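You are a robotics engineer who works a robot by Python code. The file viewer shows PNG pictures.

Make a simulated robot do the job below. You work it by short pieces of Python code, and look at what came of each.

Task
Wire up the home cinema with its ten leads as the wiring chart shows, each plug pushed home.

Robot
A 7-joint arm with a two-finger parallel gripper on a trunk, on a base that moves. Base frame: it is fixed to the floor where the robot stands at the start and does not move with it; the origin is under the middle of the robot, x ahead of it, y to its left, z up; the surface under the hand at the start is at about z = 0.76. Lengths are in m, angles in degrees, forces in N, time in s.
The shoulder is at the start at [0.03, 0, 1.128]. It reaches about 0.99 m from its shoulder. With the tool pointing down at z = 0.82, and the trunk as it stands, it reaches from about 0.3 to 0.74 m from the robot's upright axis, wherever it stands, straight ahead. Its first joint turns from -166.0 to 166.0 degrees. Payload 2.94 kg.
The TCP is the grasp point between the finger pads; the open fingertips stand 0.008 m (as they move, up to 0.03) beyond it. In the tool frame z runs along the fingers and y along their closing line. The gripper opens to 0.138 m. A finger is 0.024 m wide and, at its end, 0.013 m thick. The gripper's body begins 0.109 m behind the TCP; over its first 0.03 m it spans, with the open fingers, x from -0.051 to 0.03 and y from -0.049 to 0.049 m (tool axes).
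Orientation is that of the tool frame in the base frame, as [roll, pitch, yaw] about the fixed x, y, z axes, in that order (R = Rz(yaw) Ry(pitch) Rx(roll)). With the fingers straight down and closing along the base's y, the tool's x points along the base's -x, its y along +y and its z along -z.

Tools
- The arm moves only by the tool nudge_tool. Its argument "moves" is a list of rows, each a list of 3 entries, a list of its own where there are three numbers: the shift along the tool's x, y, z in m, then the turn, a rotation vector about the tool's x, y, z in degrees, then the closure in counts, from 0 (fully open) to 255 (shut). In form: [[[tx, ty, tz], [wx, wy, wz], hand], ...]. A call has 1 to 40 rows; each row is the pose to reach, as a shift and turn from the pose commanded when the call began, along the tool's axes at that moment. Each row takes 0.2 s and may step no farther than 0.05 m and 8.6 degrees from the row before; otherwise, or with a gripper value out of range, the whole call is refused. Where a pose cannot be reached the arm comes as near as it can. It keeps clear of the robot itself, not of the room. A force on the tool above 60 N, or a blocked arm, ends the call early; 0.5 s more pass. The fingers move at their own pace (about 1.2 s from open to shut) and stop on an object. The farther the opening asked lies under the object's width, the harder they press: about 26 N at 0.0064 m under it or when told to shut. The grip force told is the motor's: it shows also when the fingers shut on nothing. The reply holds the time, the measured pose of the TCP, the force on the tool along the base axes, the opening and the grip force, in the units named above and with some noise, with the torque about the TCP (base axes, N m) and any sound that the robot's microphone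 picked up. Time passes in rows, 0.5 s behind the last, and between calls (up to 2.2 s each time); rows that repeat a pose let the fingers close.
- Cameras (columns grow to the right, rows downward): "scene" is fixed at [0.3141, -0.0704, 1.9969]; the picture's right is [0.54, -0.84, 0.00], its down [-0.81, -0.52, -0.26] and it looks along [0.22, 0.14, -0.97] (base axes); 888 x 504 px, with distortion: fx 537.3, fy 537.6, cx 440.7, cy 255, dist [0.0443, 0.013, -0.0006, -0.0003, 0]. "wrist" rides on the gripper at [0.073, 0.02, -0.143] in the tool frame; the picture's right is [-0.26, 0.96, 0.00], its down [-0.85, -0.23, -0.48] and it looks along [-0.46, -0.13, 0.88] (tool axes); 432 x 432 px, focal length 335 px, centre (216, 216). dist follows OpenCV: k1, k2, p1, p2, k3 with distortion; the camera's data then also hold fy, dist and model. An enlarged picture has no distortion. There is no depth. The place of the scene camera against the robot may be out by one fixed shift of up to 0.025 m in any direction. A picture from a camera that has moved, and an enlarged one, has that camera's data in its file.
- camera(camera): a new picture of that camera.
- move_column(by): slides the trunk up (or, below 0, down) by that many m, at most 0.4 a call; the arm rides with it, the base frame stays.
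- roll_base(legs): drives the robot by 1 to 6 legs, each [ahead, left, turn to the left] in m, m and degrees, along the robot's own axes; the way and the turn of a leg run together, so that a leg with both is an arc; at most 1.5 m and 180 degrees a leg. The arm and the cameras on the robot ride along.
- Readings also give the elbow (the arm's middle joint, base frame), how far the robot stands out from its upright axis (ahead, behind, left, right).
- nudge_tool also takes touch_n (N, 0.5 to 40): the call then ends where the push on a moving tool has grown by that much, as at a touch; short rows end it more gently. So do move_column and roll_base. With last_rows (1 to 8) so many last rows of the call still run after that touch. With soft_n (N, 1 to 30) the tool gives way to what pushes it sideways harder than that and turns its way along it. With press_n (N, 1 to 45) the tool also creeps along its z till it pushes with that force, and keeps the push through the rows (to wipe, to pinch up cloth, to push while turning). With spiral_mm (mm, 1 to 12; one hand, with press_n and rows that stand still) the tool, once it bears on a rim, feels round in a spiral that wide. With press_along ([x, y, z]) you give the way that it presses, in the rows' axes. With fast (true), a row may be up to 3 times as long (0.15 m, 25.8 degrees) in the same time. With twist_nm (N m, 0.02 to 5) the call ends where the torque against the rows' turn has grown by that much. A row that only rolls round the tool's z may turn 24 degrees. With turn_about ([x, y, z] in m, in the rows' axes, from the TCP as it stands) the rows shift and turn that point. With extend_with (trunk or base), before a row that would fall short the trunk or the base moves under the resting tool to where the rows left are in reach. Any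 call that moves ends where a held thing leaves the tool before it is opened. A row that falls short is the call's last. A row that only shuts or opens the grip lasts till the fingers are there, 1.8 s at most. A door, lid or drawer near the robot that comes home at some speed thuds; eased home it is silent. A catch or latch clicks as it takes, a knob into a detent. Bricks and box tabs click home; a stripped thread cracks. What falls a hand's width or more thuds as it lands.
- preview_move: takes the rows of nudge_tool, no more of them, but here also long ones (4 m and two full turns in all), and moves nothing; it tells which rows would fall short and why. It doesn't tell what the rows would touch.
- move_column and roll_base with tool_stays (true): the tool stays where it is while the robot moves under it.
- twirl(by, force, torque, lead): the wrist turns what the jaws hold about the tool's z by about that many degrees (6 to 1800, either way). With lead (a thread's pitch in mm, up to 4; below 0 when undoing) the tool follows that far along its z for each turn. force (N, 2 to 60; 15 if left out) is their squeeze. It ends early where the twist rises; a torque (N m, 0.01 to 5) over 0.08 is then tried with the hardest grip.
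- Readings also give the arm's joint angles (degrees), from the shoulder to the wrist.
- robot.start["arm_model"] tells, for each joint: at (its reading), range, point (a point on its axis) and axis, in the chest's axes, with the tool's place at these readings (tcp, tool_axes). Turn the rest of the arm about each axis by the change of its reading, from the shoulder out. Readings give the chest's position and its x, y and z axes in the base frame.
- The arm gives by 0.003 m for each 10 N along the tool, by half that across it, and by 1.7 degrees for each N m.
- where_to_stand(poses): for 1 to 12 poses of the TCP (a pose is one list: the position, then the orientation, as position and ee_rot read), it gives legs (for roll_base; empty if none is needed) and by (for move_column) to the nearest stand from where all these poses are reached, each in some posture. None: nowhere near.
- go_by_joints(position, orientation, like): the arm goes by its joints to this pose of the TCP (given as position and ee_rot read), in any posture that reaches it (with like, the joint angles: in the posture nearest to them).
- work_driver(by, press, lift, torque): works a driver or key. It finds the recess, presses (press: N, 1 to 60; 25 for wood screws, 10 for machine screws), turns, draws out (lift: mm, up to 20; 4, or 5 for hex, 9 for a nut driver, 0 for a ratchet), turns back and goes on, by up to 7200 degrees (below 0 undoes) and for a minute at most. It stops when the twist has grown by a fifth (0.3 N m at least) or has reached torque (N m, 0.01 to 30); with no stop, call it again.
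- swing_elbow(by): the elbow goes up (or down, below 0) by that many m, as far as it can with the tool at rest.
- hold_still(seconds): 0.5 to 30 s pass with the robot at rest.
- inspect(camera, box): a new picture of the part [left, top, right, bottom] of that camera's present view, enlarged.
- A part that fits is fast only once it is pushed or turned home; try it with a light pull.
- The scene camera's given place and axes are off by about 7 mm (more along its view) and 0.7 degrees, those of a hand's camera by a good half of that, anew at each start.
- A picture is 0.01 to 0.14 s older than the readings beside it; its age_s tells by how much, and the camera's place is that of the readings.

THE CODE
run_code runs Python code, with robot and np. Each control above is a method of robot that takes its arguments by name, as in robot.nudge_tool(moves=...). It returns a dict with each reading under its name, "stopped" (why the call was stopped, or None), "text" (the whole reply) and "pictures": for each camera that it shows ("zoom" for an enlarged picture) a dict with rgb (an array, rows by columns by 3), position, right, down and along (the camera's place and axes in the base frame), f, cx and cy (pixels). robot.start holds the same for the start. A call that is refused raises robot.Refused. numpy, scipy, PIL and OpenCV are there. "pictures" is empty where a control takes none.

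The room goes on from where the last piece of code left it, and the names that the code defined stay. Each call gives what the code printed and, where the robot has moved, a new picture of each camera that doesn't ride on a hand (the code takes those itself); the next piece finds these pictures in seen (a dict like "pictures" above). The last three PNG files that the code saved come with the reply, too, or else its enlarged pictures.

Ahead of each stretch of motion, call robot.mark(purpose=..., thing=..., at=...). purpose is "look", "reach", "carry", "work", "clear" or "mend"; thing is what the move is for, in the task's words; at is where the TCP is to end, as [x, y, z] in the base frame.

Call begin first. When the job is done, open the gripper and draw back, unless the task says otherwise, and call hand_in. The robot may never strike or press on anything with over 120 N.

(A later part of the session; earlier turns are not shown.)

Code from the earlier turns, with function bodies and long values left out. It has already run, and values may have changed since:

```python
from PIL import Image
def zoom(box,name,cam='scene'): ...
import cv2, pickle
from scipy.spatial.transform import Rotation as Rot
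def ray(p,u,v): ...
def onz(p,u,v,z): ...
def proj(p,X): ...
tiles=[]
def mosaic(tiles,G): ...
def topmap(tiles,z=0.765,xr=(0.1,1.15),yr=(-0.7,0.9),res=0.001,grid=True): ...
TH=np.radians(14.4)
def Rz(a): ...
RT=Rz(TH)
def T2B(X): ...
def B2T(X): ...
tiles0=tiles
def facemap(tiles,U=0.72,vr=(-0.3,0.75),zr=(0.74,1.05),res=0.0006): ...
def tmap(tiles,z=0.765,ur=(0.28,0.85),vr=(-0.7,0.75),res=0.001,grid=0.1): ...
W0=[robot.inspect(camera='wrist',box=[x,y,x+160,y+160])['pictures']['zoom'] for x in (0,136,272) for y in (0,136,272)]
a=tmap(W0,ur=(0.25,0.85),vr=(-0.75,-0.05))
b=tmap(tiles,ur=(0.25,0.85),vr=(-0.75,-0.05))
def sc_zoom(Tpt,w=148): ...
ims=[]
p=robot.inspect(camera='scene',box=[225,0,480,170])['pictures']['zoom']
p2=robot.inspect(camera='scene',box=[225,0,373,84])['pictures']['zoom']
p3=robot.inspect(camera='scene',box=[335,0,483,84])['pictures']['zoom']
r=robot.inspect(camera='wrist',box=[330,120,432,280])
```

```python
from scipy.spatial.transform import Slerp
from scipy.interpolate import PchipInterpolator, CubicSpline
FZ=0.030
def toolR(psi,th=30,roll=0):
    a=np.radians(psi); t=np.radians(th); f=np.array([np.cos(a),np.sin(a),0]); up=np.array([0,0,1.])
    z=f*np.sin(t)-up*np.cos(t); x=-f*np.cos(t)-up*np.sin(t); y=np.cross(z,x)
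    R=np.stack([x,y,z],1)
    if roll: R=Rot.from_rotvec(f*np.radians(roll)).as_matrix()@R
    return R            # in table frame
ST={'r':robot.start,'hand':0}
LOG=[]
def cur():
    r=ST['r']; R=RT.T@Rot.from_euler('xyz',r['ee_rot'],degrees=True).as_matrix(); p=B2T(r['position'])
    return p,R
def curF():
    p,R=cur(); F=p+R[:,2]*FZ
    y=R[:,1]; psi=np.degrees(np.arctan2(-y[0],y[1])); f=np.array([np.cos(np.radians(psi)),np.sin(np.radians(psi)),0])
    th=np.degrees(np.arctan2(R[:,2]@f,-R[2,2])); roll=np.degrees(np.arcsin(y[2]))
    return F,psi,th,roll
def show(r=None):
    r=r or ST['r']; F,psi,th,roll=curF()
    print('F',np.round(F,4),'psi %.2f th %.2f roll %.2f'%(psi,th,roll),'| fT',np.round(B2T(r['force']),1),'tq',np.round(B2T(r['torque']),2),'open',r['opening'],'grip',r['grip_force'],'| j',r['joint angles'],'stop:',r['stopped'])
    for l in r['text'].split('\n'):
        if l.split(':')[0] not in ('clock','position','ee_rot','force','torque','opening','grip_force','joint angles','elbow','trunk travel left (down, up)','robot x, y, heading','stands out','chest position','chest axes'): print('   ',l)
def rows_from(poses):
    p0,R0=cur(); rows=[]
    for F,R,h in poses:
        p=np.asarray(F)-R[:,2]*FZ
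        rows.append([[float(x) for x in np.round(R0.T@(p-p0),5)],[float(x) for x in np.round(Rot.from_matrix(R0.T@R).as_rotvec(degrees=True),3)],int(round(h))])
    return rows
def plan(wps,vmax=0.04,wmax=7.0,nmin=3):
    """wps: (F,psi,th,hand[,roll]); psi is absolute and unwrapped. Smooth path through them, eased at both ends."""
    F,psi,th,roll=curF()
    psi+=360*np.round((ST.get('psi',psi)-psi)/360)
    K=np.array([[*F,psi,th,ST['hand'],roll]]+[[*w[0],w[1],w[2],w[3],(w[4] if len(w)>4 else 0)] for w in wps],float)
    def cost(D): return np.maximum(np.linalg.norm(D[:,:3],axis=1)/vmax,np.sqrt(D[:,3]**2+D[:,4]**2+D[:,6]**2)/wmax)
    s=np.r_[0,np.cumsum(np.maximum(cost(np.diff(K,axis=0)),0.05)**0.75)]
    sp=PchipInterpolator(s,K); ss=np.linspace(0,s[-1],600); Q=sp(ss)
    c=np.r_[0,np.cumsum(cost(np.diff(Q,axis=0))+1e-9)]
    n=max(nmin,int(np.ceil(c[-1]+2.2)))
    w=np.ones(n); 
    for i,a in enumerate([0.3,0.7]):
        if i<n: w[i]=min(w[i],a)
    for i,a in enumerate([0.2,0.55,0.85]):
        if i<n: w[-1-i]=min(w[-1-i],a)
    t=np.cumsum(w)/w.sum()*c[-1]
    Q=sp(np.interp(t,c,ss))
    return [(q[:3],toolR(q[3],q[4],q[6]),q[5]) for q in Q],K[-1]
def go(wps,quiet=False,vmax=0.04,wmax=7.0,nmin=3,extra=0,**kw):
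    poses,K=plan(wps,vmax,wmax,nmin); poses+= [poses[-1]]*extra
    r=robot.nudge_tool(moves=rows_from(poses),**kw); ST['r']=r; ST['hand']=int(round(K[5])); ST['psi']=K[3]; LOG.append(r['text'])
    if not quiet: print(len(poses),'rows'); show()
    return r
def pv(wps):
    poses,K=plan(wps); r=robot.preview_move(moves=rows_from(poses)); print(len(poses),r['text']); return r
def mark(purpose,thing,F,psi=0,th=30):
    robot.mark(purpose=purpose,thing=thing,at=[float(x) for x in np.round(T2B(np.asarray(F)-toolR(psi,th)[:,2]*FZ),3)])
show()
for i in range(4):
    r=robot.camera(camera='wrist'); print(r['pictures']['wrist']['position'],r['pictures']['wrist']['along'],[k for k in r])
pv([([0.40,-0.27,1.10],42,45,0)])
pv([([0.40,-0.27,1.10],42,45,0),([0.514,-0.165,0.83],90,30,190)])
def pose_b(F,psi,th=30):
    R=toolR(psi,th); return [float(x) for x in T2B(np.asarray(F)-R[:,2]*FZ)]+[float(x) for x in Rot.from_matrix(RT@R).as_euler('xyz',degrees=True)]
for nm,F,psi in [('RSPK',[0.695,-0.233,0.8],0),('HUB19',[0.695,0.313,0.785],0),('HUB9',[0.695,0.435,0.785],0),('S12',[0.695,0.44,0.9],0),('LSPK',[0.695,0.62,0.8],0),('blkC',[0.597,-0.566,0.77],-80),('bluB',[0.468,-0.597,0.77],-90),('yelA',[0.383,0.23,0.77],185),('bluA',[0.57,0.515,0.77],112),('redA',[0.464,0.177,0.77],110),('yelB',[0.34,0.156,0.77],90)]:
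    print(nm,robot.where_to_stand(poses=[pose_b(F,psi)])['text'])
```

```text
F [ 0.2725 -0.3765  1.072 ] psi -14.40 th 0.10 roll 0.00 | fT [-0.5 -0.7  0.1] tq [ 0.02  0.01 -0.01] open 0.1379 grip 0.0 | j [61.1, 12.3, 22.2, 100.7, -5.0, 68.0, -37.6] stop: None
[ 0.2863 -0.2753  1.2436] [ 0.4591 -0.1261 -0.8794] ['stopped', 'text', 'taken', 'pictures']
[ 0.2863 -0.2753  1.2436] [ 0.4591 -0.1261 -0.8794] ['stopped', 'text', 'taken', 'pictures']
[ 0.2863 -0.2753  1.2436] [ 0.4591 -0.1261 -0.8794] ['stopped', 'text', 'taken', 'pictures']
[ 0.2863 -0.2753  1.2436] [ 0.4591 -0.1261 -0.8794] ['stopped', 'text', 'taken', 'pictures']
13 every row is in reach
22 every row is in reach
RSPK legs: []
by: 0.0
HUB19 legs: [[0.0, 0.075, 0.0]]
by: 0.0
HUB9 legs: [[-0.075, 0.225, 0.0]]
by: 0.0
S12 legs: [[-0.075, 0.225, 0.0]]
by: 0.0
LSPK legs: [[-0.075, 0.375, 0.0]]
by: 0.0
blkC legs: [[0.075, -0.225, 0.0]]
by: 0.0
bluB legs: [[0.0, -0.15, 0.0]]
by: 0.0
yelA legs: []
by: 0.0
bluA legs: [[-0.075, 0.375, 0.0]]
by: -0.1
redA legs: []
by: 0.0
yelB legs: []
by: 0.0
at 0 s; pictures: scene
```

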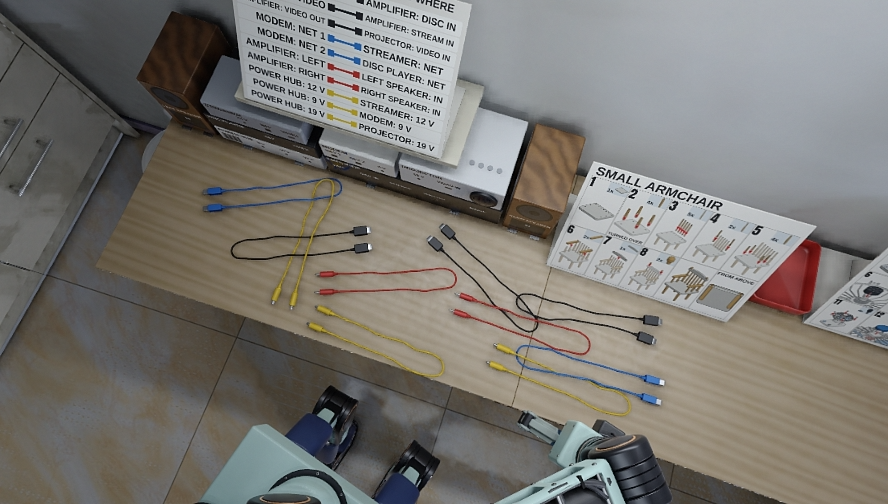

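```python
def wbig(k=3):
    """stitched enlarged wrist picture"""
    n=432//k; out=np.zeros((432*k,432*k,3),np.uint8); P=None
    for i in range(k):
        for j in range(k):
            p=robot.inspect(camera='wrist',box=[j*n,i*n,(j+1)*n,(i+1)*n])['pictures']['zoom']
            out[i*432:(i+1)*432,j*432:(j+1)*432]=p['rgb']
            if P is None: P=dict(p)
    P['rgb']=out; P['tool']=cur(); P['opening']=ST['r']['opening']; return P
WV={}
WV['start']=wbig(4); print({k:v for k,v in WV['start'].items() if k!='rgb'})
p=robot.inspect(camera='wrist',box=[108,108,216,216])['pictures']['zoom']; print(p['cx'],p['cy'],p['f'])
p0,R0=cur(); w=WV['start']
CP=R0.T@(B2T(w['position'])-p0); CR=R0.T@np.stack([B2T(w['right']),B2T(w['down']),B2T(w['along'])],1); print(CP,CR)
def simcam(F,psi,th):
    R=toolR(psi,th); p=np.asarray(F)-R[:,2]*FZ; C=R@CR
    return dict(position=T2B(p+R@CP),right=T2B(C[:,0]),down=T2B(C[:,1]),along=T2B(C[:,2]),f=334.7,cx=216,cy=216)
pts=T2B([[0.815,0.38,1.29],[0.815,0.22,1.29],[0.815,0.0,1.29],[0.77,0.35,1.36],[0.72,0.43,1.02],[0.71,0.62,0.8],[0.71,0.31,0.79],[0.71,-0.04,0.89],[0.71,-0.23,0.8]])
for F,psi,th in [([0.40,-0.27,1.10],42,45),([0.40,-0.27,1.12],42,50),([0.40,-0.27,1.12],52,50),([0.40,-0.27,1.12],32,50)]:
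    print(psi,th,np.round(proj(simcam(F,psi,th),pts)).astype(int).tolist())
Image.fromarray(w['rgb']).save('a.png')
```

```text
{'position': array([ 0.2863, -0.2753,  1.2436]), 'right': array([ 0.2624,  0.9649, -0.0014]), 'down': array([ 0.8488, -0.2301,  0.476 ]), 'along': array([ 0.4591, -0.1261, -0.8794]), 'f': 1338.9, 'cx': 864.0, 'cy': 864.0, 'age_s': 0.113, 'tool': (array([ 0.27243245, -0.37647898,  1.102     ]), array([[-9.68581686e-01,  2.48689887e-01,  1.69049567e-03],
       [ 2.48689508e-01,  9.68583161e-01, -4.34045514e-04],
       [-1.74532837e-03,  1.22464493e-16, -9.99998477e-01]])), 'opening': 0.1379}
432.0 432.0 1338.9
[ 0.07095275  0.0216     -0.14172405] [[-0.26239716 -0.84962948 -0.45756446]
 [ 0.9649     -0.2301     -0.1261    ]
 [ 0.00185797 -0.47451784  0.88019994]]
42 45 [[370, 345], [325, 360], [244, 388], [389, 381], [380, 226], [395, 155], [325, 138], [214, 160], [104, 100]]
42 50 [[357, 309], [315, 324], [238, 350], [375, 341], [370, 195], [388, 124], [318, 107], [206, 130], [93, 67]]
52 50 [[304, 318], [266, 332], [193, 360], [320, 348], [318, 210], [333, 145], [274, 124], [170, 137], [55, 61]]
32 50 [[417, 300], [368, 315], [283, 341], [438, 335], [430, 176], [452, 94], [366, 84], [242, 120], [128, 69]]
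at 0 s; pictures: a.png
```

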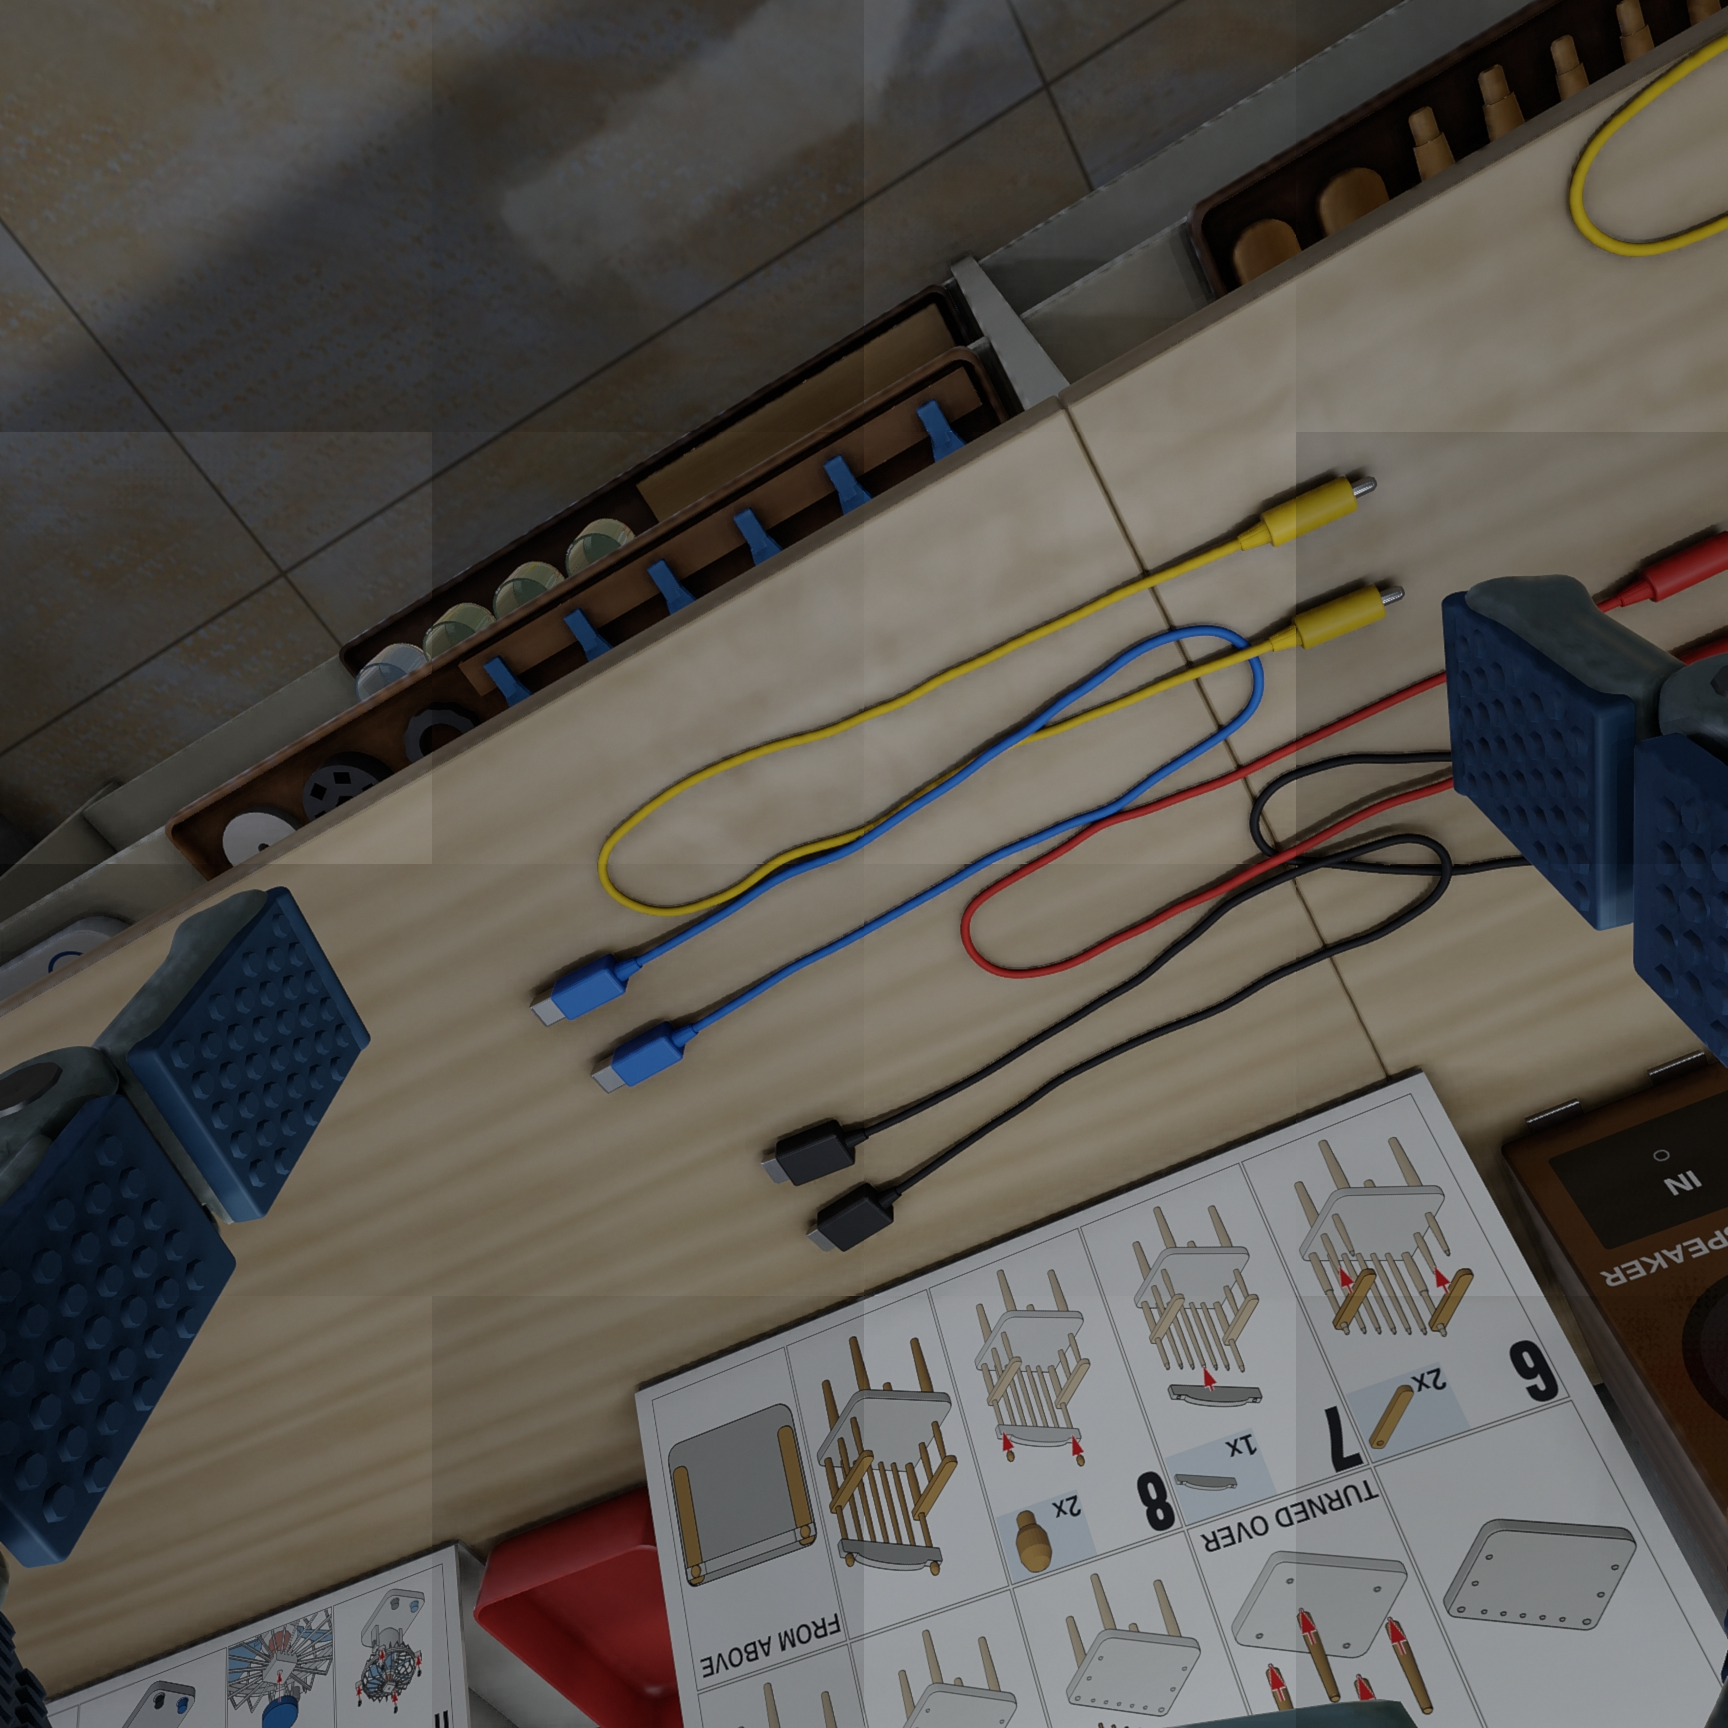

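```python
mark('look','wiring chart',[0.40,-0.27,1.09],54,44)
go([([0.40,-0.27,1.09],54,44,0)])
WV['look']=w=wbig(4)
p0,R0=cur(); print(R0.T@(B2T(w['position'])-p0), R0.T@np.stack([B2T(w['right']),B2T(w['down']),B2T(w['along'])],1))
Image.fromarray(w['rgb'][::-1,::-1]).save('a.png')
```

```text
14 rows
F [ 0.4017 -0.2694  1.0904] psi 54.00 th 44.00 roll 0.00 | fT [-0.3 -0.2  0.2] tq [-0.    0.03  0.02] open 0.1379 grip 0.2 | j [69.3, 26.3, 31.3, 95.1, 29.0, 78.6, -117.6] stop: None
    joints allow a turn about the tool's z of: [300.0, -130.0]
[ 0.07344337  0.01947477 -0.14251686] [[-2.63218399e-01 -8.48015680e-01 -4.59931478e-01]
 [ 9.64753742e-01 -2.31894183e-01 -1.24755286e-01]
 [-7.68949190e-04 -4.76574227e-01  8.79132853e-01]]
at 3 s; pictures: scene, a.png
```

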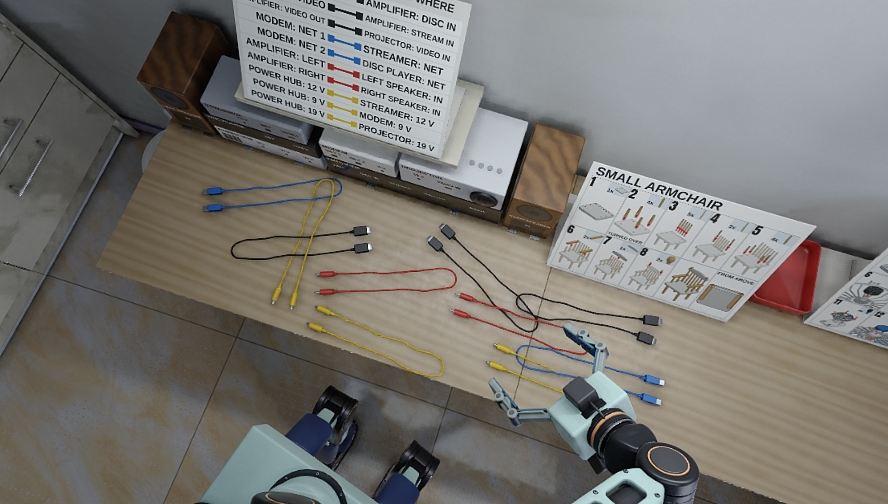

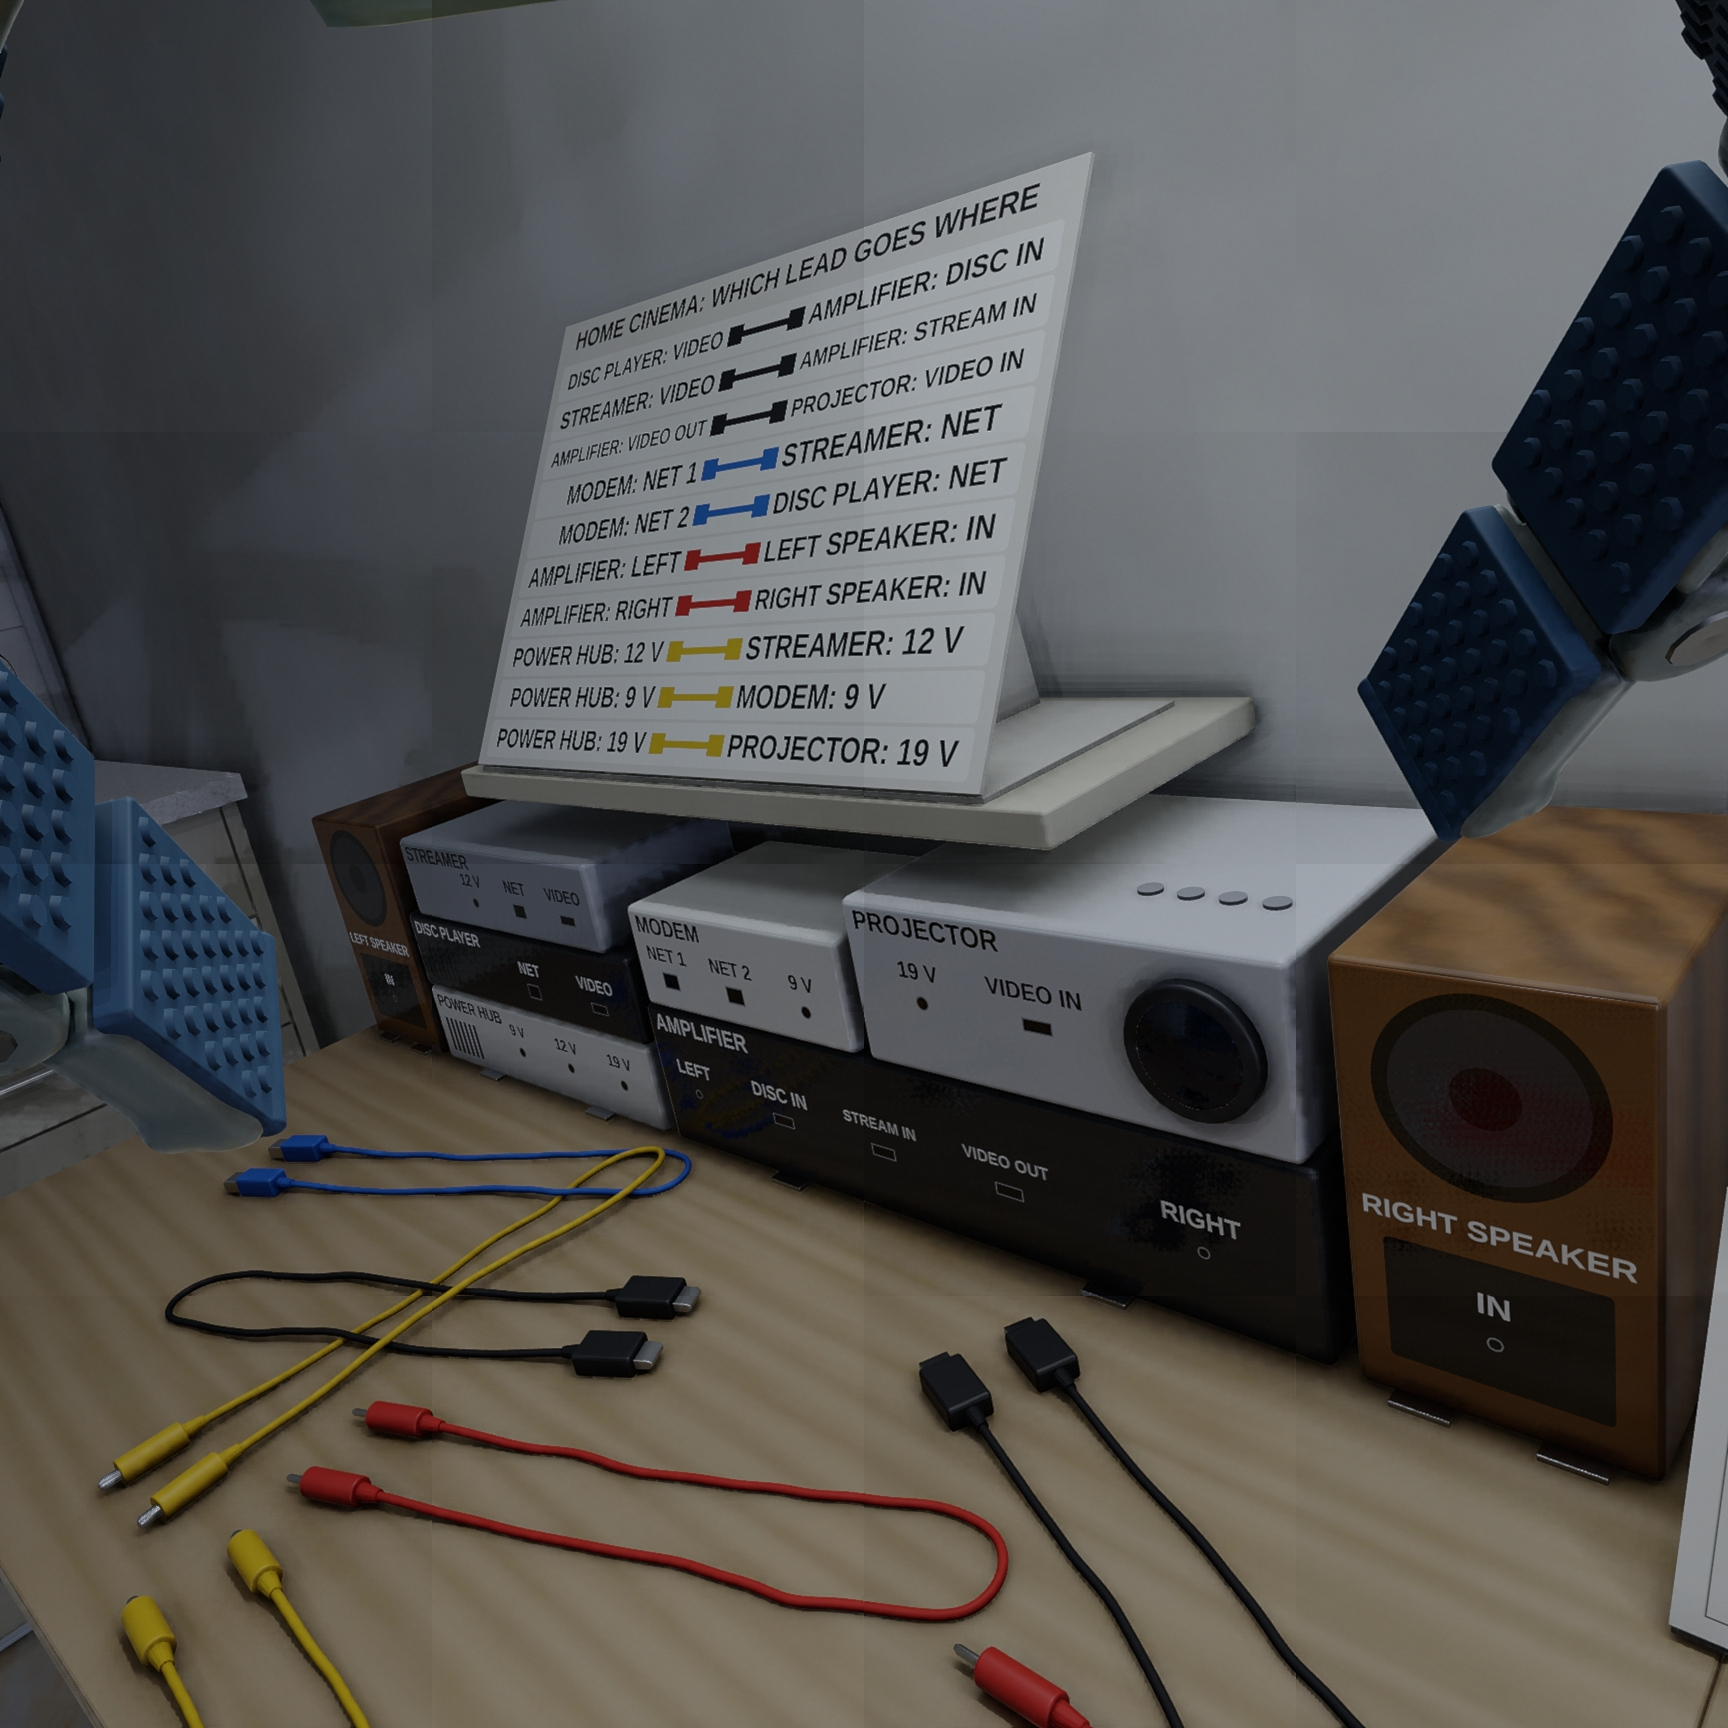

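```python
from scipy.optimize import least_squares, minimize
from scipy import ndimage as ndi
names='LSPK HUB9 HUB12 HUB19 DNET DVID S12 SNET SVID NET1 NET2 M9 ALEFT ADISC ASTR AOUT ARIGHT P19 PVID RSPK'.split()
kind=dict(zip(names,'r y y y b k y b k b b y r k k k r y k r'.split()))
lk=[(394,998),(523,1052),(571,1068),(624,1085),(534,992),(600,1009),(476,902),(520,911),(567,921),(672,982),(736,996),(806,1012),(699,1094),(784,1121),(884,1152),(1009,1192),(1204,1253),(922,1003),(1037,1027),(1495,1345)]
sk=[(186,412),(490,435),(592,435),(694,435),(559,344),(686,345),(483,244),(576,244),(669,245),(830,290),(926,291),(1022,291),(829,415),(956,416),(1086,417),(1226,417),(1402,418),(1168,259),(1282,259),(1605,419)]
def onU(p,u,v,U):
    d=B2T(ray(p,u,v)); o=B2T(p['position']); return o+d*(U-o[0])/d[0]
def facepatch(ps,X,half=0.013,res=0.0001):
    n=int(half/res); a=np.arange(-n,n+1)*res
    G=np.zeros((len(a),len(a),3)); G[...,0]=X[0]; G[...,1]=X[1]-a[None]; G[...,2]=X[2]-a[:,None]
    return mosaic(ps,T2B(G))
def symcenter(im,k,res=0.0001,rng=25):
    g=ndi.gaussian_filter(im.astype(float).mean(2),1.5); n=g.shape[0]//2
    hw,hh={'r':(45,45),'y':(50,50),'k':(100,52),'b':(85,68)}[k]
    best=-9; S=np.zeros((2*rng+1,2*rng+1))
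    for i in range(-rng,rng+1):
        for j in range(-rng,rng+1):
            a=g[n+i-hh:n+i+hh+1:2,n+j-hw:n+j+hw+1:2]; a=a-a.mean()
            S[i+rng,j+rng]=(a*a[::-1,::-1]).sum()/((a*a).sum()+1e-9)
    i,j=np.unravel_index(S.argmax(),S.shape); return np.array([0,-(j-rng)*res,-(i-rng)*res]),S.max()
SC=robot.start['pictures']['scene']
OBS=[]  # (view name, landmark, direction in camera axes)
def camdir(p,XT):
    d=T2B(XT)-p['position']; v=np.array([d@p['right'],d@p['down'],d@p['along']]); return v/np.linalg.norm(v)
ims=[[],[]]
for n,a,b in zip(names,lk,sk):
    for vi,(vn,ps,X) in enumerate([('look',[WV['look']],onU(WV['look'],1727-a[0],1727-a[1],0.71)),('scene',tiles0,np.array([0.72,0.75-b[0]*0.0006,1.05-b[1]*0.0006]))]):
        d,s=symcenter(facepatch(ps,X),kind[n],rng=15); X=X+d
        OBS.append((vn,n,camdir(ps[0],X)))
        im=facepatch(ps,X,res=0.0002).copy(); im=np.clip(im*1.6,0,255).astype(np.uint8); cv2.drawMarker(im,(65,65),(0,255,0),0,10,1); ims[vi].append(im)
        if vi==0: print(n,np.round(X,4),end=' ')
        else: print(np.round(X,4))
Image.fromarray(np.vstack([np.hstack(ims[0][:10]),np.hstack(ims[1][:10]),np.hstack(ims[0][10:]),np.hstack(ims[1][10:])])).save('a.png')
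```

```text
LSPK [0.71   0.6323 0.7845] [0.72   0.6386 0.8025]
HUB9 [0.71   0.4438 0.7738] [0.72   0.4558 0.7895]
HUB12 [0.71   0.3811 0.7745] [0.72   0.3948 0.7893]
HUB19 [0.71   0.3186 0.7751] [0.72   0.3338 0.7891]
DNET [0.71   0.4013 0.8302] [0.72   0.4148 0.8434]
DVID [0.71   0.3232 0.8311] [0.72   0.3386 0.8431]
S12 [0.71   0.4472 0.892 ] [0.72   0.4602 0.904 ]
SNET [0.71   0.39   0.8925] [0.72   0.4043 0.9037]
SVID [0.71   0.3329 0.8929] [0.72   0.3484 0.9033]
NET1 [0.71   0.2347 0.8659] [0.72   0.2521 0.8758]
NET2 [0.71   0.1758 0.8664] [0.72   0.1943 0.8754]
M9 [0.71   0.1169 0.8669] [0.72   0.1365 0.8751]
ALEFT [0.71   0.2354 0.7884] [0.72   0.2526 0.8007]
ADISC [0.71   0.1578 0.7892] [0.72   0.1766 0.8002]
ASTR [0.71   0.0782 0.79  ] [0.72   0.0986 0.8001]
AOUT [ 0.71   -0.0074  0.7909] [0.72   0.0147 0.7996]
ARIGHT [ 0.71   -0.1152  0.7919] [ 0.72   -0.0915  0.7989]
P19 [0.71   0.0282 0.8883] [0.72   0.0492 0.8949]
PVID [ 0.71   -0.0417  0.8888] [ 0.72   -0.0196  0.8945]
RSPK [ 0.71   -0.2379  0.7932] [ 0.72   -0.2128  0.7985]
at 3 s; pictures: a.png
```

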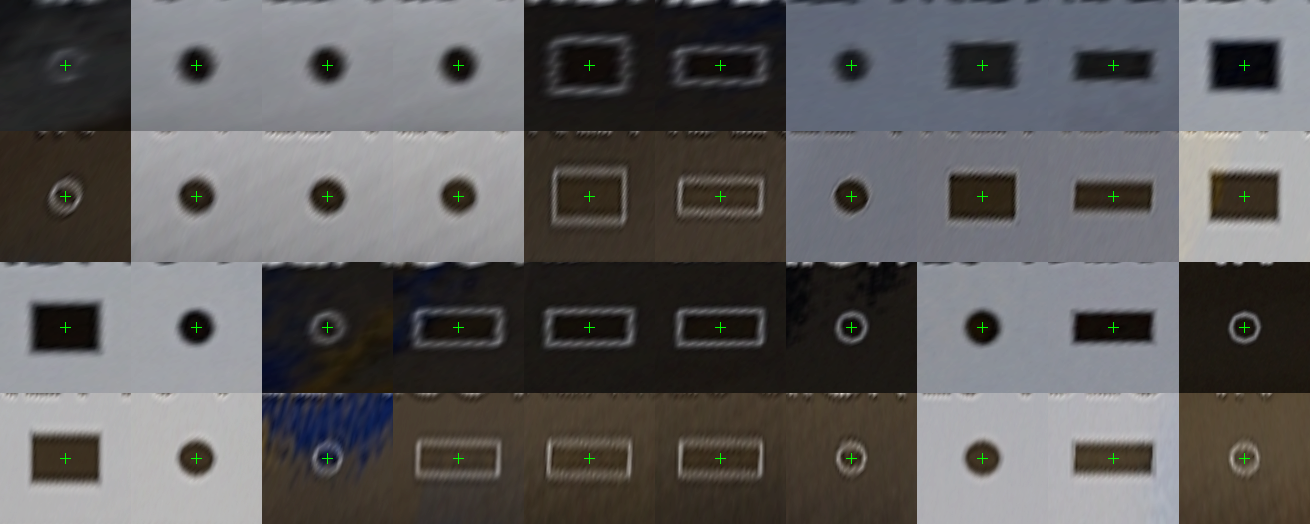

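```python
def cyl(x0,r0,x1,r1,n=24):
    a=np.linspace(0,2*np.pi,n,endpoint=False)
    return np.vstack([np.c_[np.full(n,x0),r0*np.cos(a),r0*np.sin(a)],np.c_[np.full(n,x1),r1*np.cos(a),r1*np.sin(a)]])*1e-3
def rbox(x0,x1,w,h,r=1.5):
    P=[]
    dirs=np.array([[i,j,k] for i in(0,.6,1) for j in(0,.6,1) for k in(0,.6,1) if i+j+k>0]); dirs/=np.linalg.norm(dirs,axis=1)[:,None]
    for sx,x in((-1,x0+r),(1,x1-r)):
        for sy in(-1,1):
            for sz in(-1,1): P.append(np.array([x,sy*(w/2-r),sz*(h/2-r)])+dirs*r*[sx,sy,sz])
    return np.vstack(P)*1e-3
DIM={'r':dict(L=30,w=13,h=13,pin=14),'y':dict(L=30,w=13,h=13,pin=10),'k':dict(L=32,w=21,h=11,pin=9),'b':dict(L=30,w=15,h=13,pin=12)}
def model(k):
    d=DIM[k]; L=d['L']/2
    body=cyl(-L,6.5,L,6.5) if k in 'ry' else rbox(-L,L,d['w'],d['h'])
    rel=cyl(-L,3.9,-L-10,2.8)
    pin={'r':np.vstack([cyl(L,1.75,L+12.25,1.75),cyl(L+13.5,1.2,L+14,0.1)]),'y':np.vstack([cyl(L,2.75,L+7.25,2.75),cyl(L+9.2,1.9,L+10,0.1)]),'k':rbox(L,L+d['pin'],14,4.5,0.4),'b':rbox(L,L+d['pin'],11.7,8,0.4)}[k]
    return body,rel,pin
def colmask(im,k):
    f=cv2.GaussianBlur(im.astype(np.float32),(0,0),0.8)+2; R,G,B=f[...,0],f[...,1],f[...,2]; S=R+G+B
    if k=='r': m=((R-G)/S-0.17)/0.14+0.5
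    elif k=='y': m=((G-B)/S-0.20)/0.14+0.5
    elif k=='b': m=((B-R)/S-0.10)/0.25+0.5
    else:
        bg=np.percentile(R,60); m=np.minimum((0.5-R/bg)/0.25+0.5,(0.06-np.abs(R-B)/S)/0.04+0.5); m=np.maximum(m,(0.2-R/bg)/0.1+0.5)
    return np.clip(m,0,1)
def plugR(psi,pitch=0,roll=0): return Rot.from_euler('xyz',[roll,-pitch,psi],degrees=True).as_matrix()
def fitplug(ps,k,c,psi,z,res=0.00025,half=0.04,roll=0,search=0.008):
    n=int(half/res); a=np.arange(-n,n+1)*res; c=np.array(c[:2],float)
    G=np.zeros((len(a),len(a),3)); G[...,0]=c[0]-a[:,None]; G[...,1]=c[1]-a[None]; G[...,2]=z
    im=mosaic(ps,T2B(G)); M=colmask(im,k); o=B2T(ps[0]['position']); parts=model(k)
    def polys(q,parts):
        out=[]
        for P in parts:
            X=P@plugR(q[2],0,roll).T+[c[0]+q[0]*1e-3,c[1]+q[1]*1e-3,z]; X=o+(X-o)*((z-o[2])/(X[:,2]-o[2]))[:,None]
            uv=np.c_[n-(X[:,1]-c[1])/res,n-(X[:,0]-c[0])/res]
            out.append(cv2.convexHull(np.round(uv*16).astype(np.int32)))
        return out
    def cost(q):
        r=np.zeros(M.shape,np.uint8)
        for h in polys(q,parts[:2]): cv2.fillConvexPoly(r,h,255,cv2.LINE_AA,4)
        return float((r/255.*(1-2*M)).sum())
    s=search*1e3
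    g=[(x,y,psi+dp) for x in np.arange(-s,s+.1,2) for y in np.arange(-s,s+.1,2) for dp in(-10,0,10)]
    q=np.array(min(g,key=cost),float)
    for st in(1.5,0.5):
        q=minimize(cost,q,method='Nelder-Mead',options=dict(initial_simplex=np.vstack([q,q+np.diag([st,st,3*st])]),xatol=0.01,fatol=0.05)).x
    vis=np.clip(im*(150/max(np.percentile(im,70),20)),0,255).astype(np.uint8).copy()
    for h in polys(q,parts): cv2.polylines(vis,[h],True,(0,255,0),1,cv2.LINE_AA,4)
    return np.array([c[0]+q[0]*1e-3,c[1]+q[1]*1e-3,z]),q[2],vis
P0={'bA1':(0.580,0.533,112),'bA2':(0.543,0.515,112),'yA1':(0.393,0.290,181),'yA2':(0.395,0.248,186),'kA1':(0.600,0.160,-65),'kA2':(0.561,0.142,-65),'rA1':(0.475,0.197,110),'rA2':(0.435,0.183,110),'yB1':(0.393,0.173,86),'yB2':(0.351,0.176,87),'kB1':(0.665,-0.038,63),'kB2':(0.626,-0.02,65),'rB1':(0.525,-0.129,90),'rB2':(0.484,-0.128,90),'kC1':(0.608,-0.546,-82),'kC2':(0.564,-0.542,-91),'yC1':(0.440,-0.245,84),'yC2':(0.397,-0.24,86),'bB1':(0.479,-0.577,-88),'bB2':(0.438,-0.577,-90)}
PS={}; vis=[]
for n,(u,v,ps_) in P0.items():
    X,psi,im=fitplug(tiles0,n[0],(u,v),ps_,0.771,search=0.004); PS[n]=(X,psi); vis.append(im); OBS.append(('scene',n,camdir(tiles0[0],X)))
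def sheet(vis,cols,name):
    vis=list(vis)
    while len(vis)%cols: vis.append(vis[0]*0)
    Image.fromarray(np.vstack([np.hstack(vis[i:i+cols]) for i in range(0,len(vis),cols)])).save(name)
sheet(vis,5,'a.png'); vis=[]
for vn,ns in [('start','kC1 kC2 yC1 yC2 bB1 bB2'),('look','bA1 bA2 yA1 yA2 kA1 kA2 rA1 rA2 yB1 yB2 kB1 kB2')]:
    for n in ns.split():
        X,psi,im=fitplug([WV[vn]],n[0],PS[n][0]+[-0.011,-0.02,0],PS[n][1],0.765,search=0.014); vis.append(im); OBS.append((vn,n,camdir(WV[vn],X)))
        print(vn,n,np.round(X-PS[n][0],4),round(psi-PS[n][1],1))
sheet(vis,5,'b.png')
```

```text
start kC1 [-0.0096 -0.0212 -0.006 ] 1.2
start kC2 [-0.0096 -0.0215 -0.006 ] 1.2
start yC1 [-0.0097 -0.019  -0.006 ] -0.3
start yC2 [-0.01   -0.0189 -0.006 ] -0.1
start bB1 [-0.009  -0.0227 -0.006 ] 0.1
start bB2 [-0.0093 -0.023  -0.006 ] -0.0
look bA1 [-0.0204 -0.0359 -0.006 ] -0.2
look bA2 [-0.0195 -0.0345 -0.006 ] -0.0
look yA1 [-0.0165 -0.0298 -0.006 ] -1.8
look yA2 [-0.016  -0.0292 -0.006 ] -2.1
look kA1 [-0.0178 -0.0316 -0.006 ] 1.3
look kA2 [-0.0174 -0.0309 -0.006 ] 0.7
look rA1 [-0.0165 -0.0302 -0.006 ] 0.3
look rA2 [-0.0162 -0.0297 -0.006 ] 0.2
look yB1 [-0.016  -0.0295 -0.006 ] -0.2
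look yB2 [-0.016  -0.0289 -0.006 ] 0.1
look kB1 [-0.016  -0.0293 -0.006 ] -1.8
look kB2 [-0.016  -0.0295 -0.006 ] -2.3
at 3 s; pictures: a.png, b.png
```

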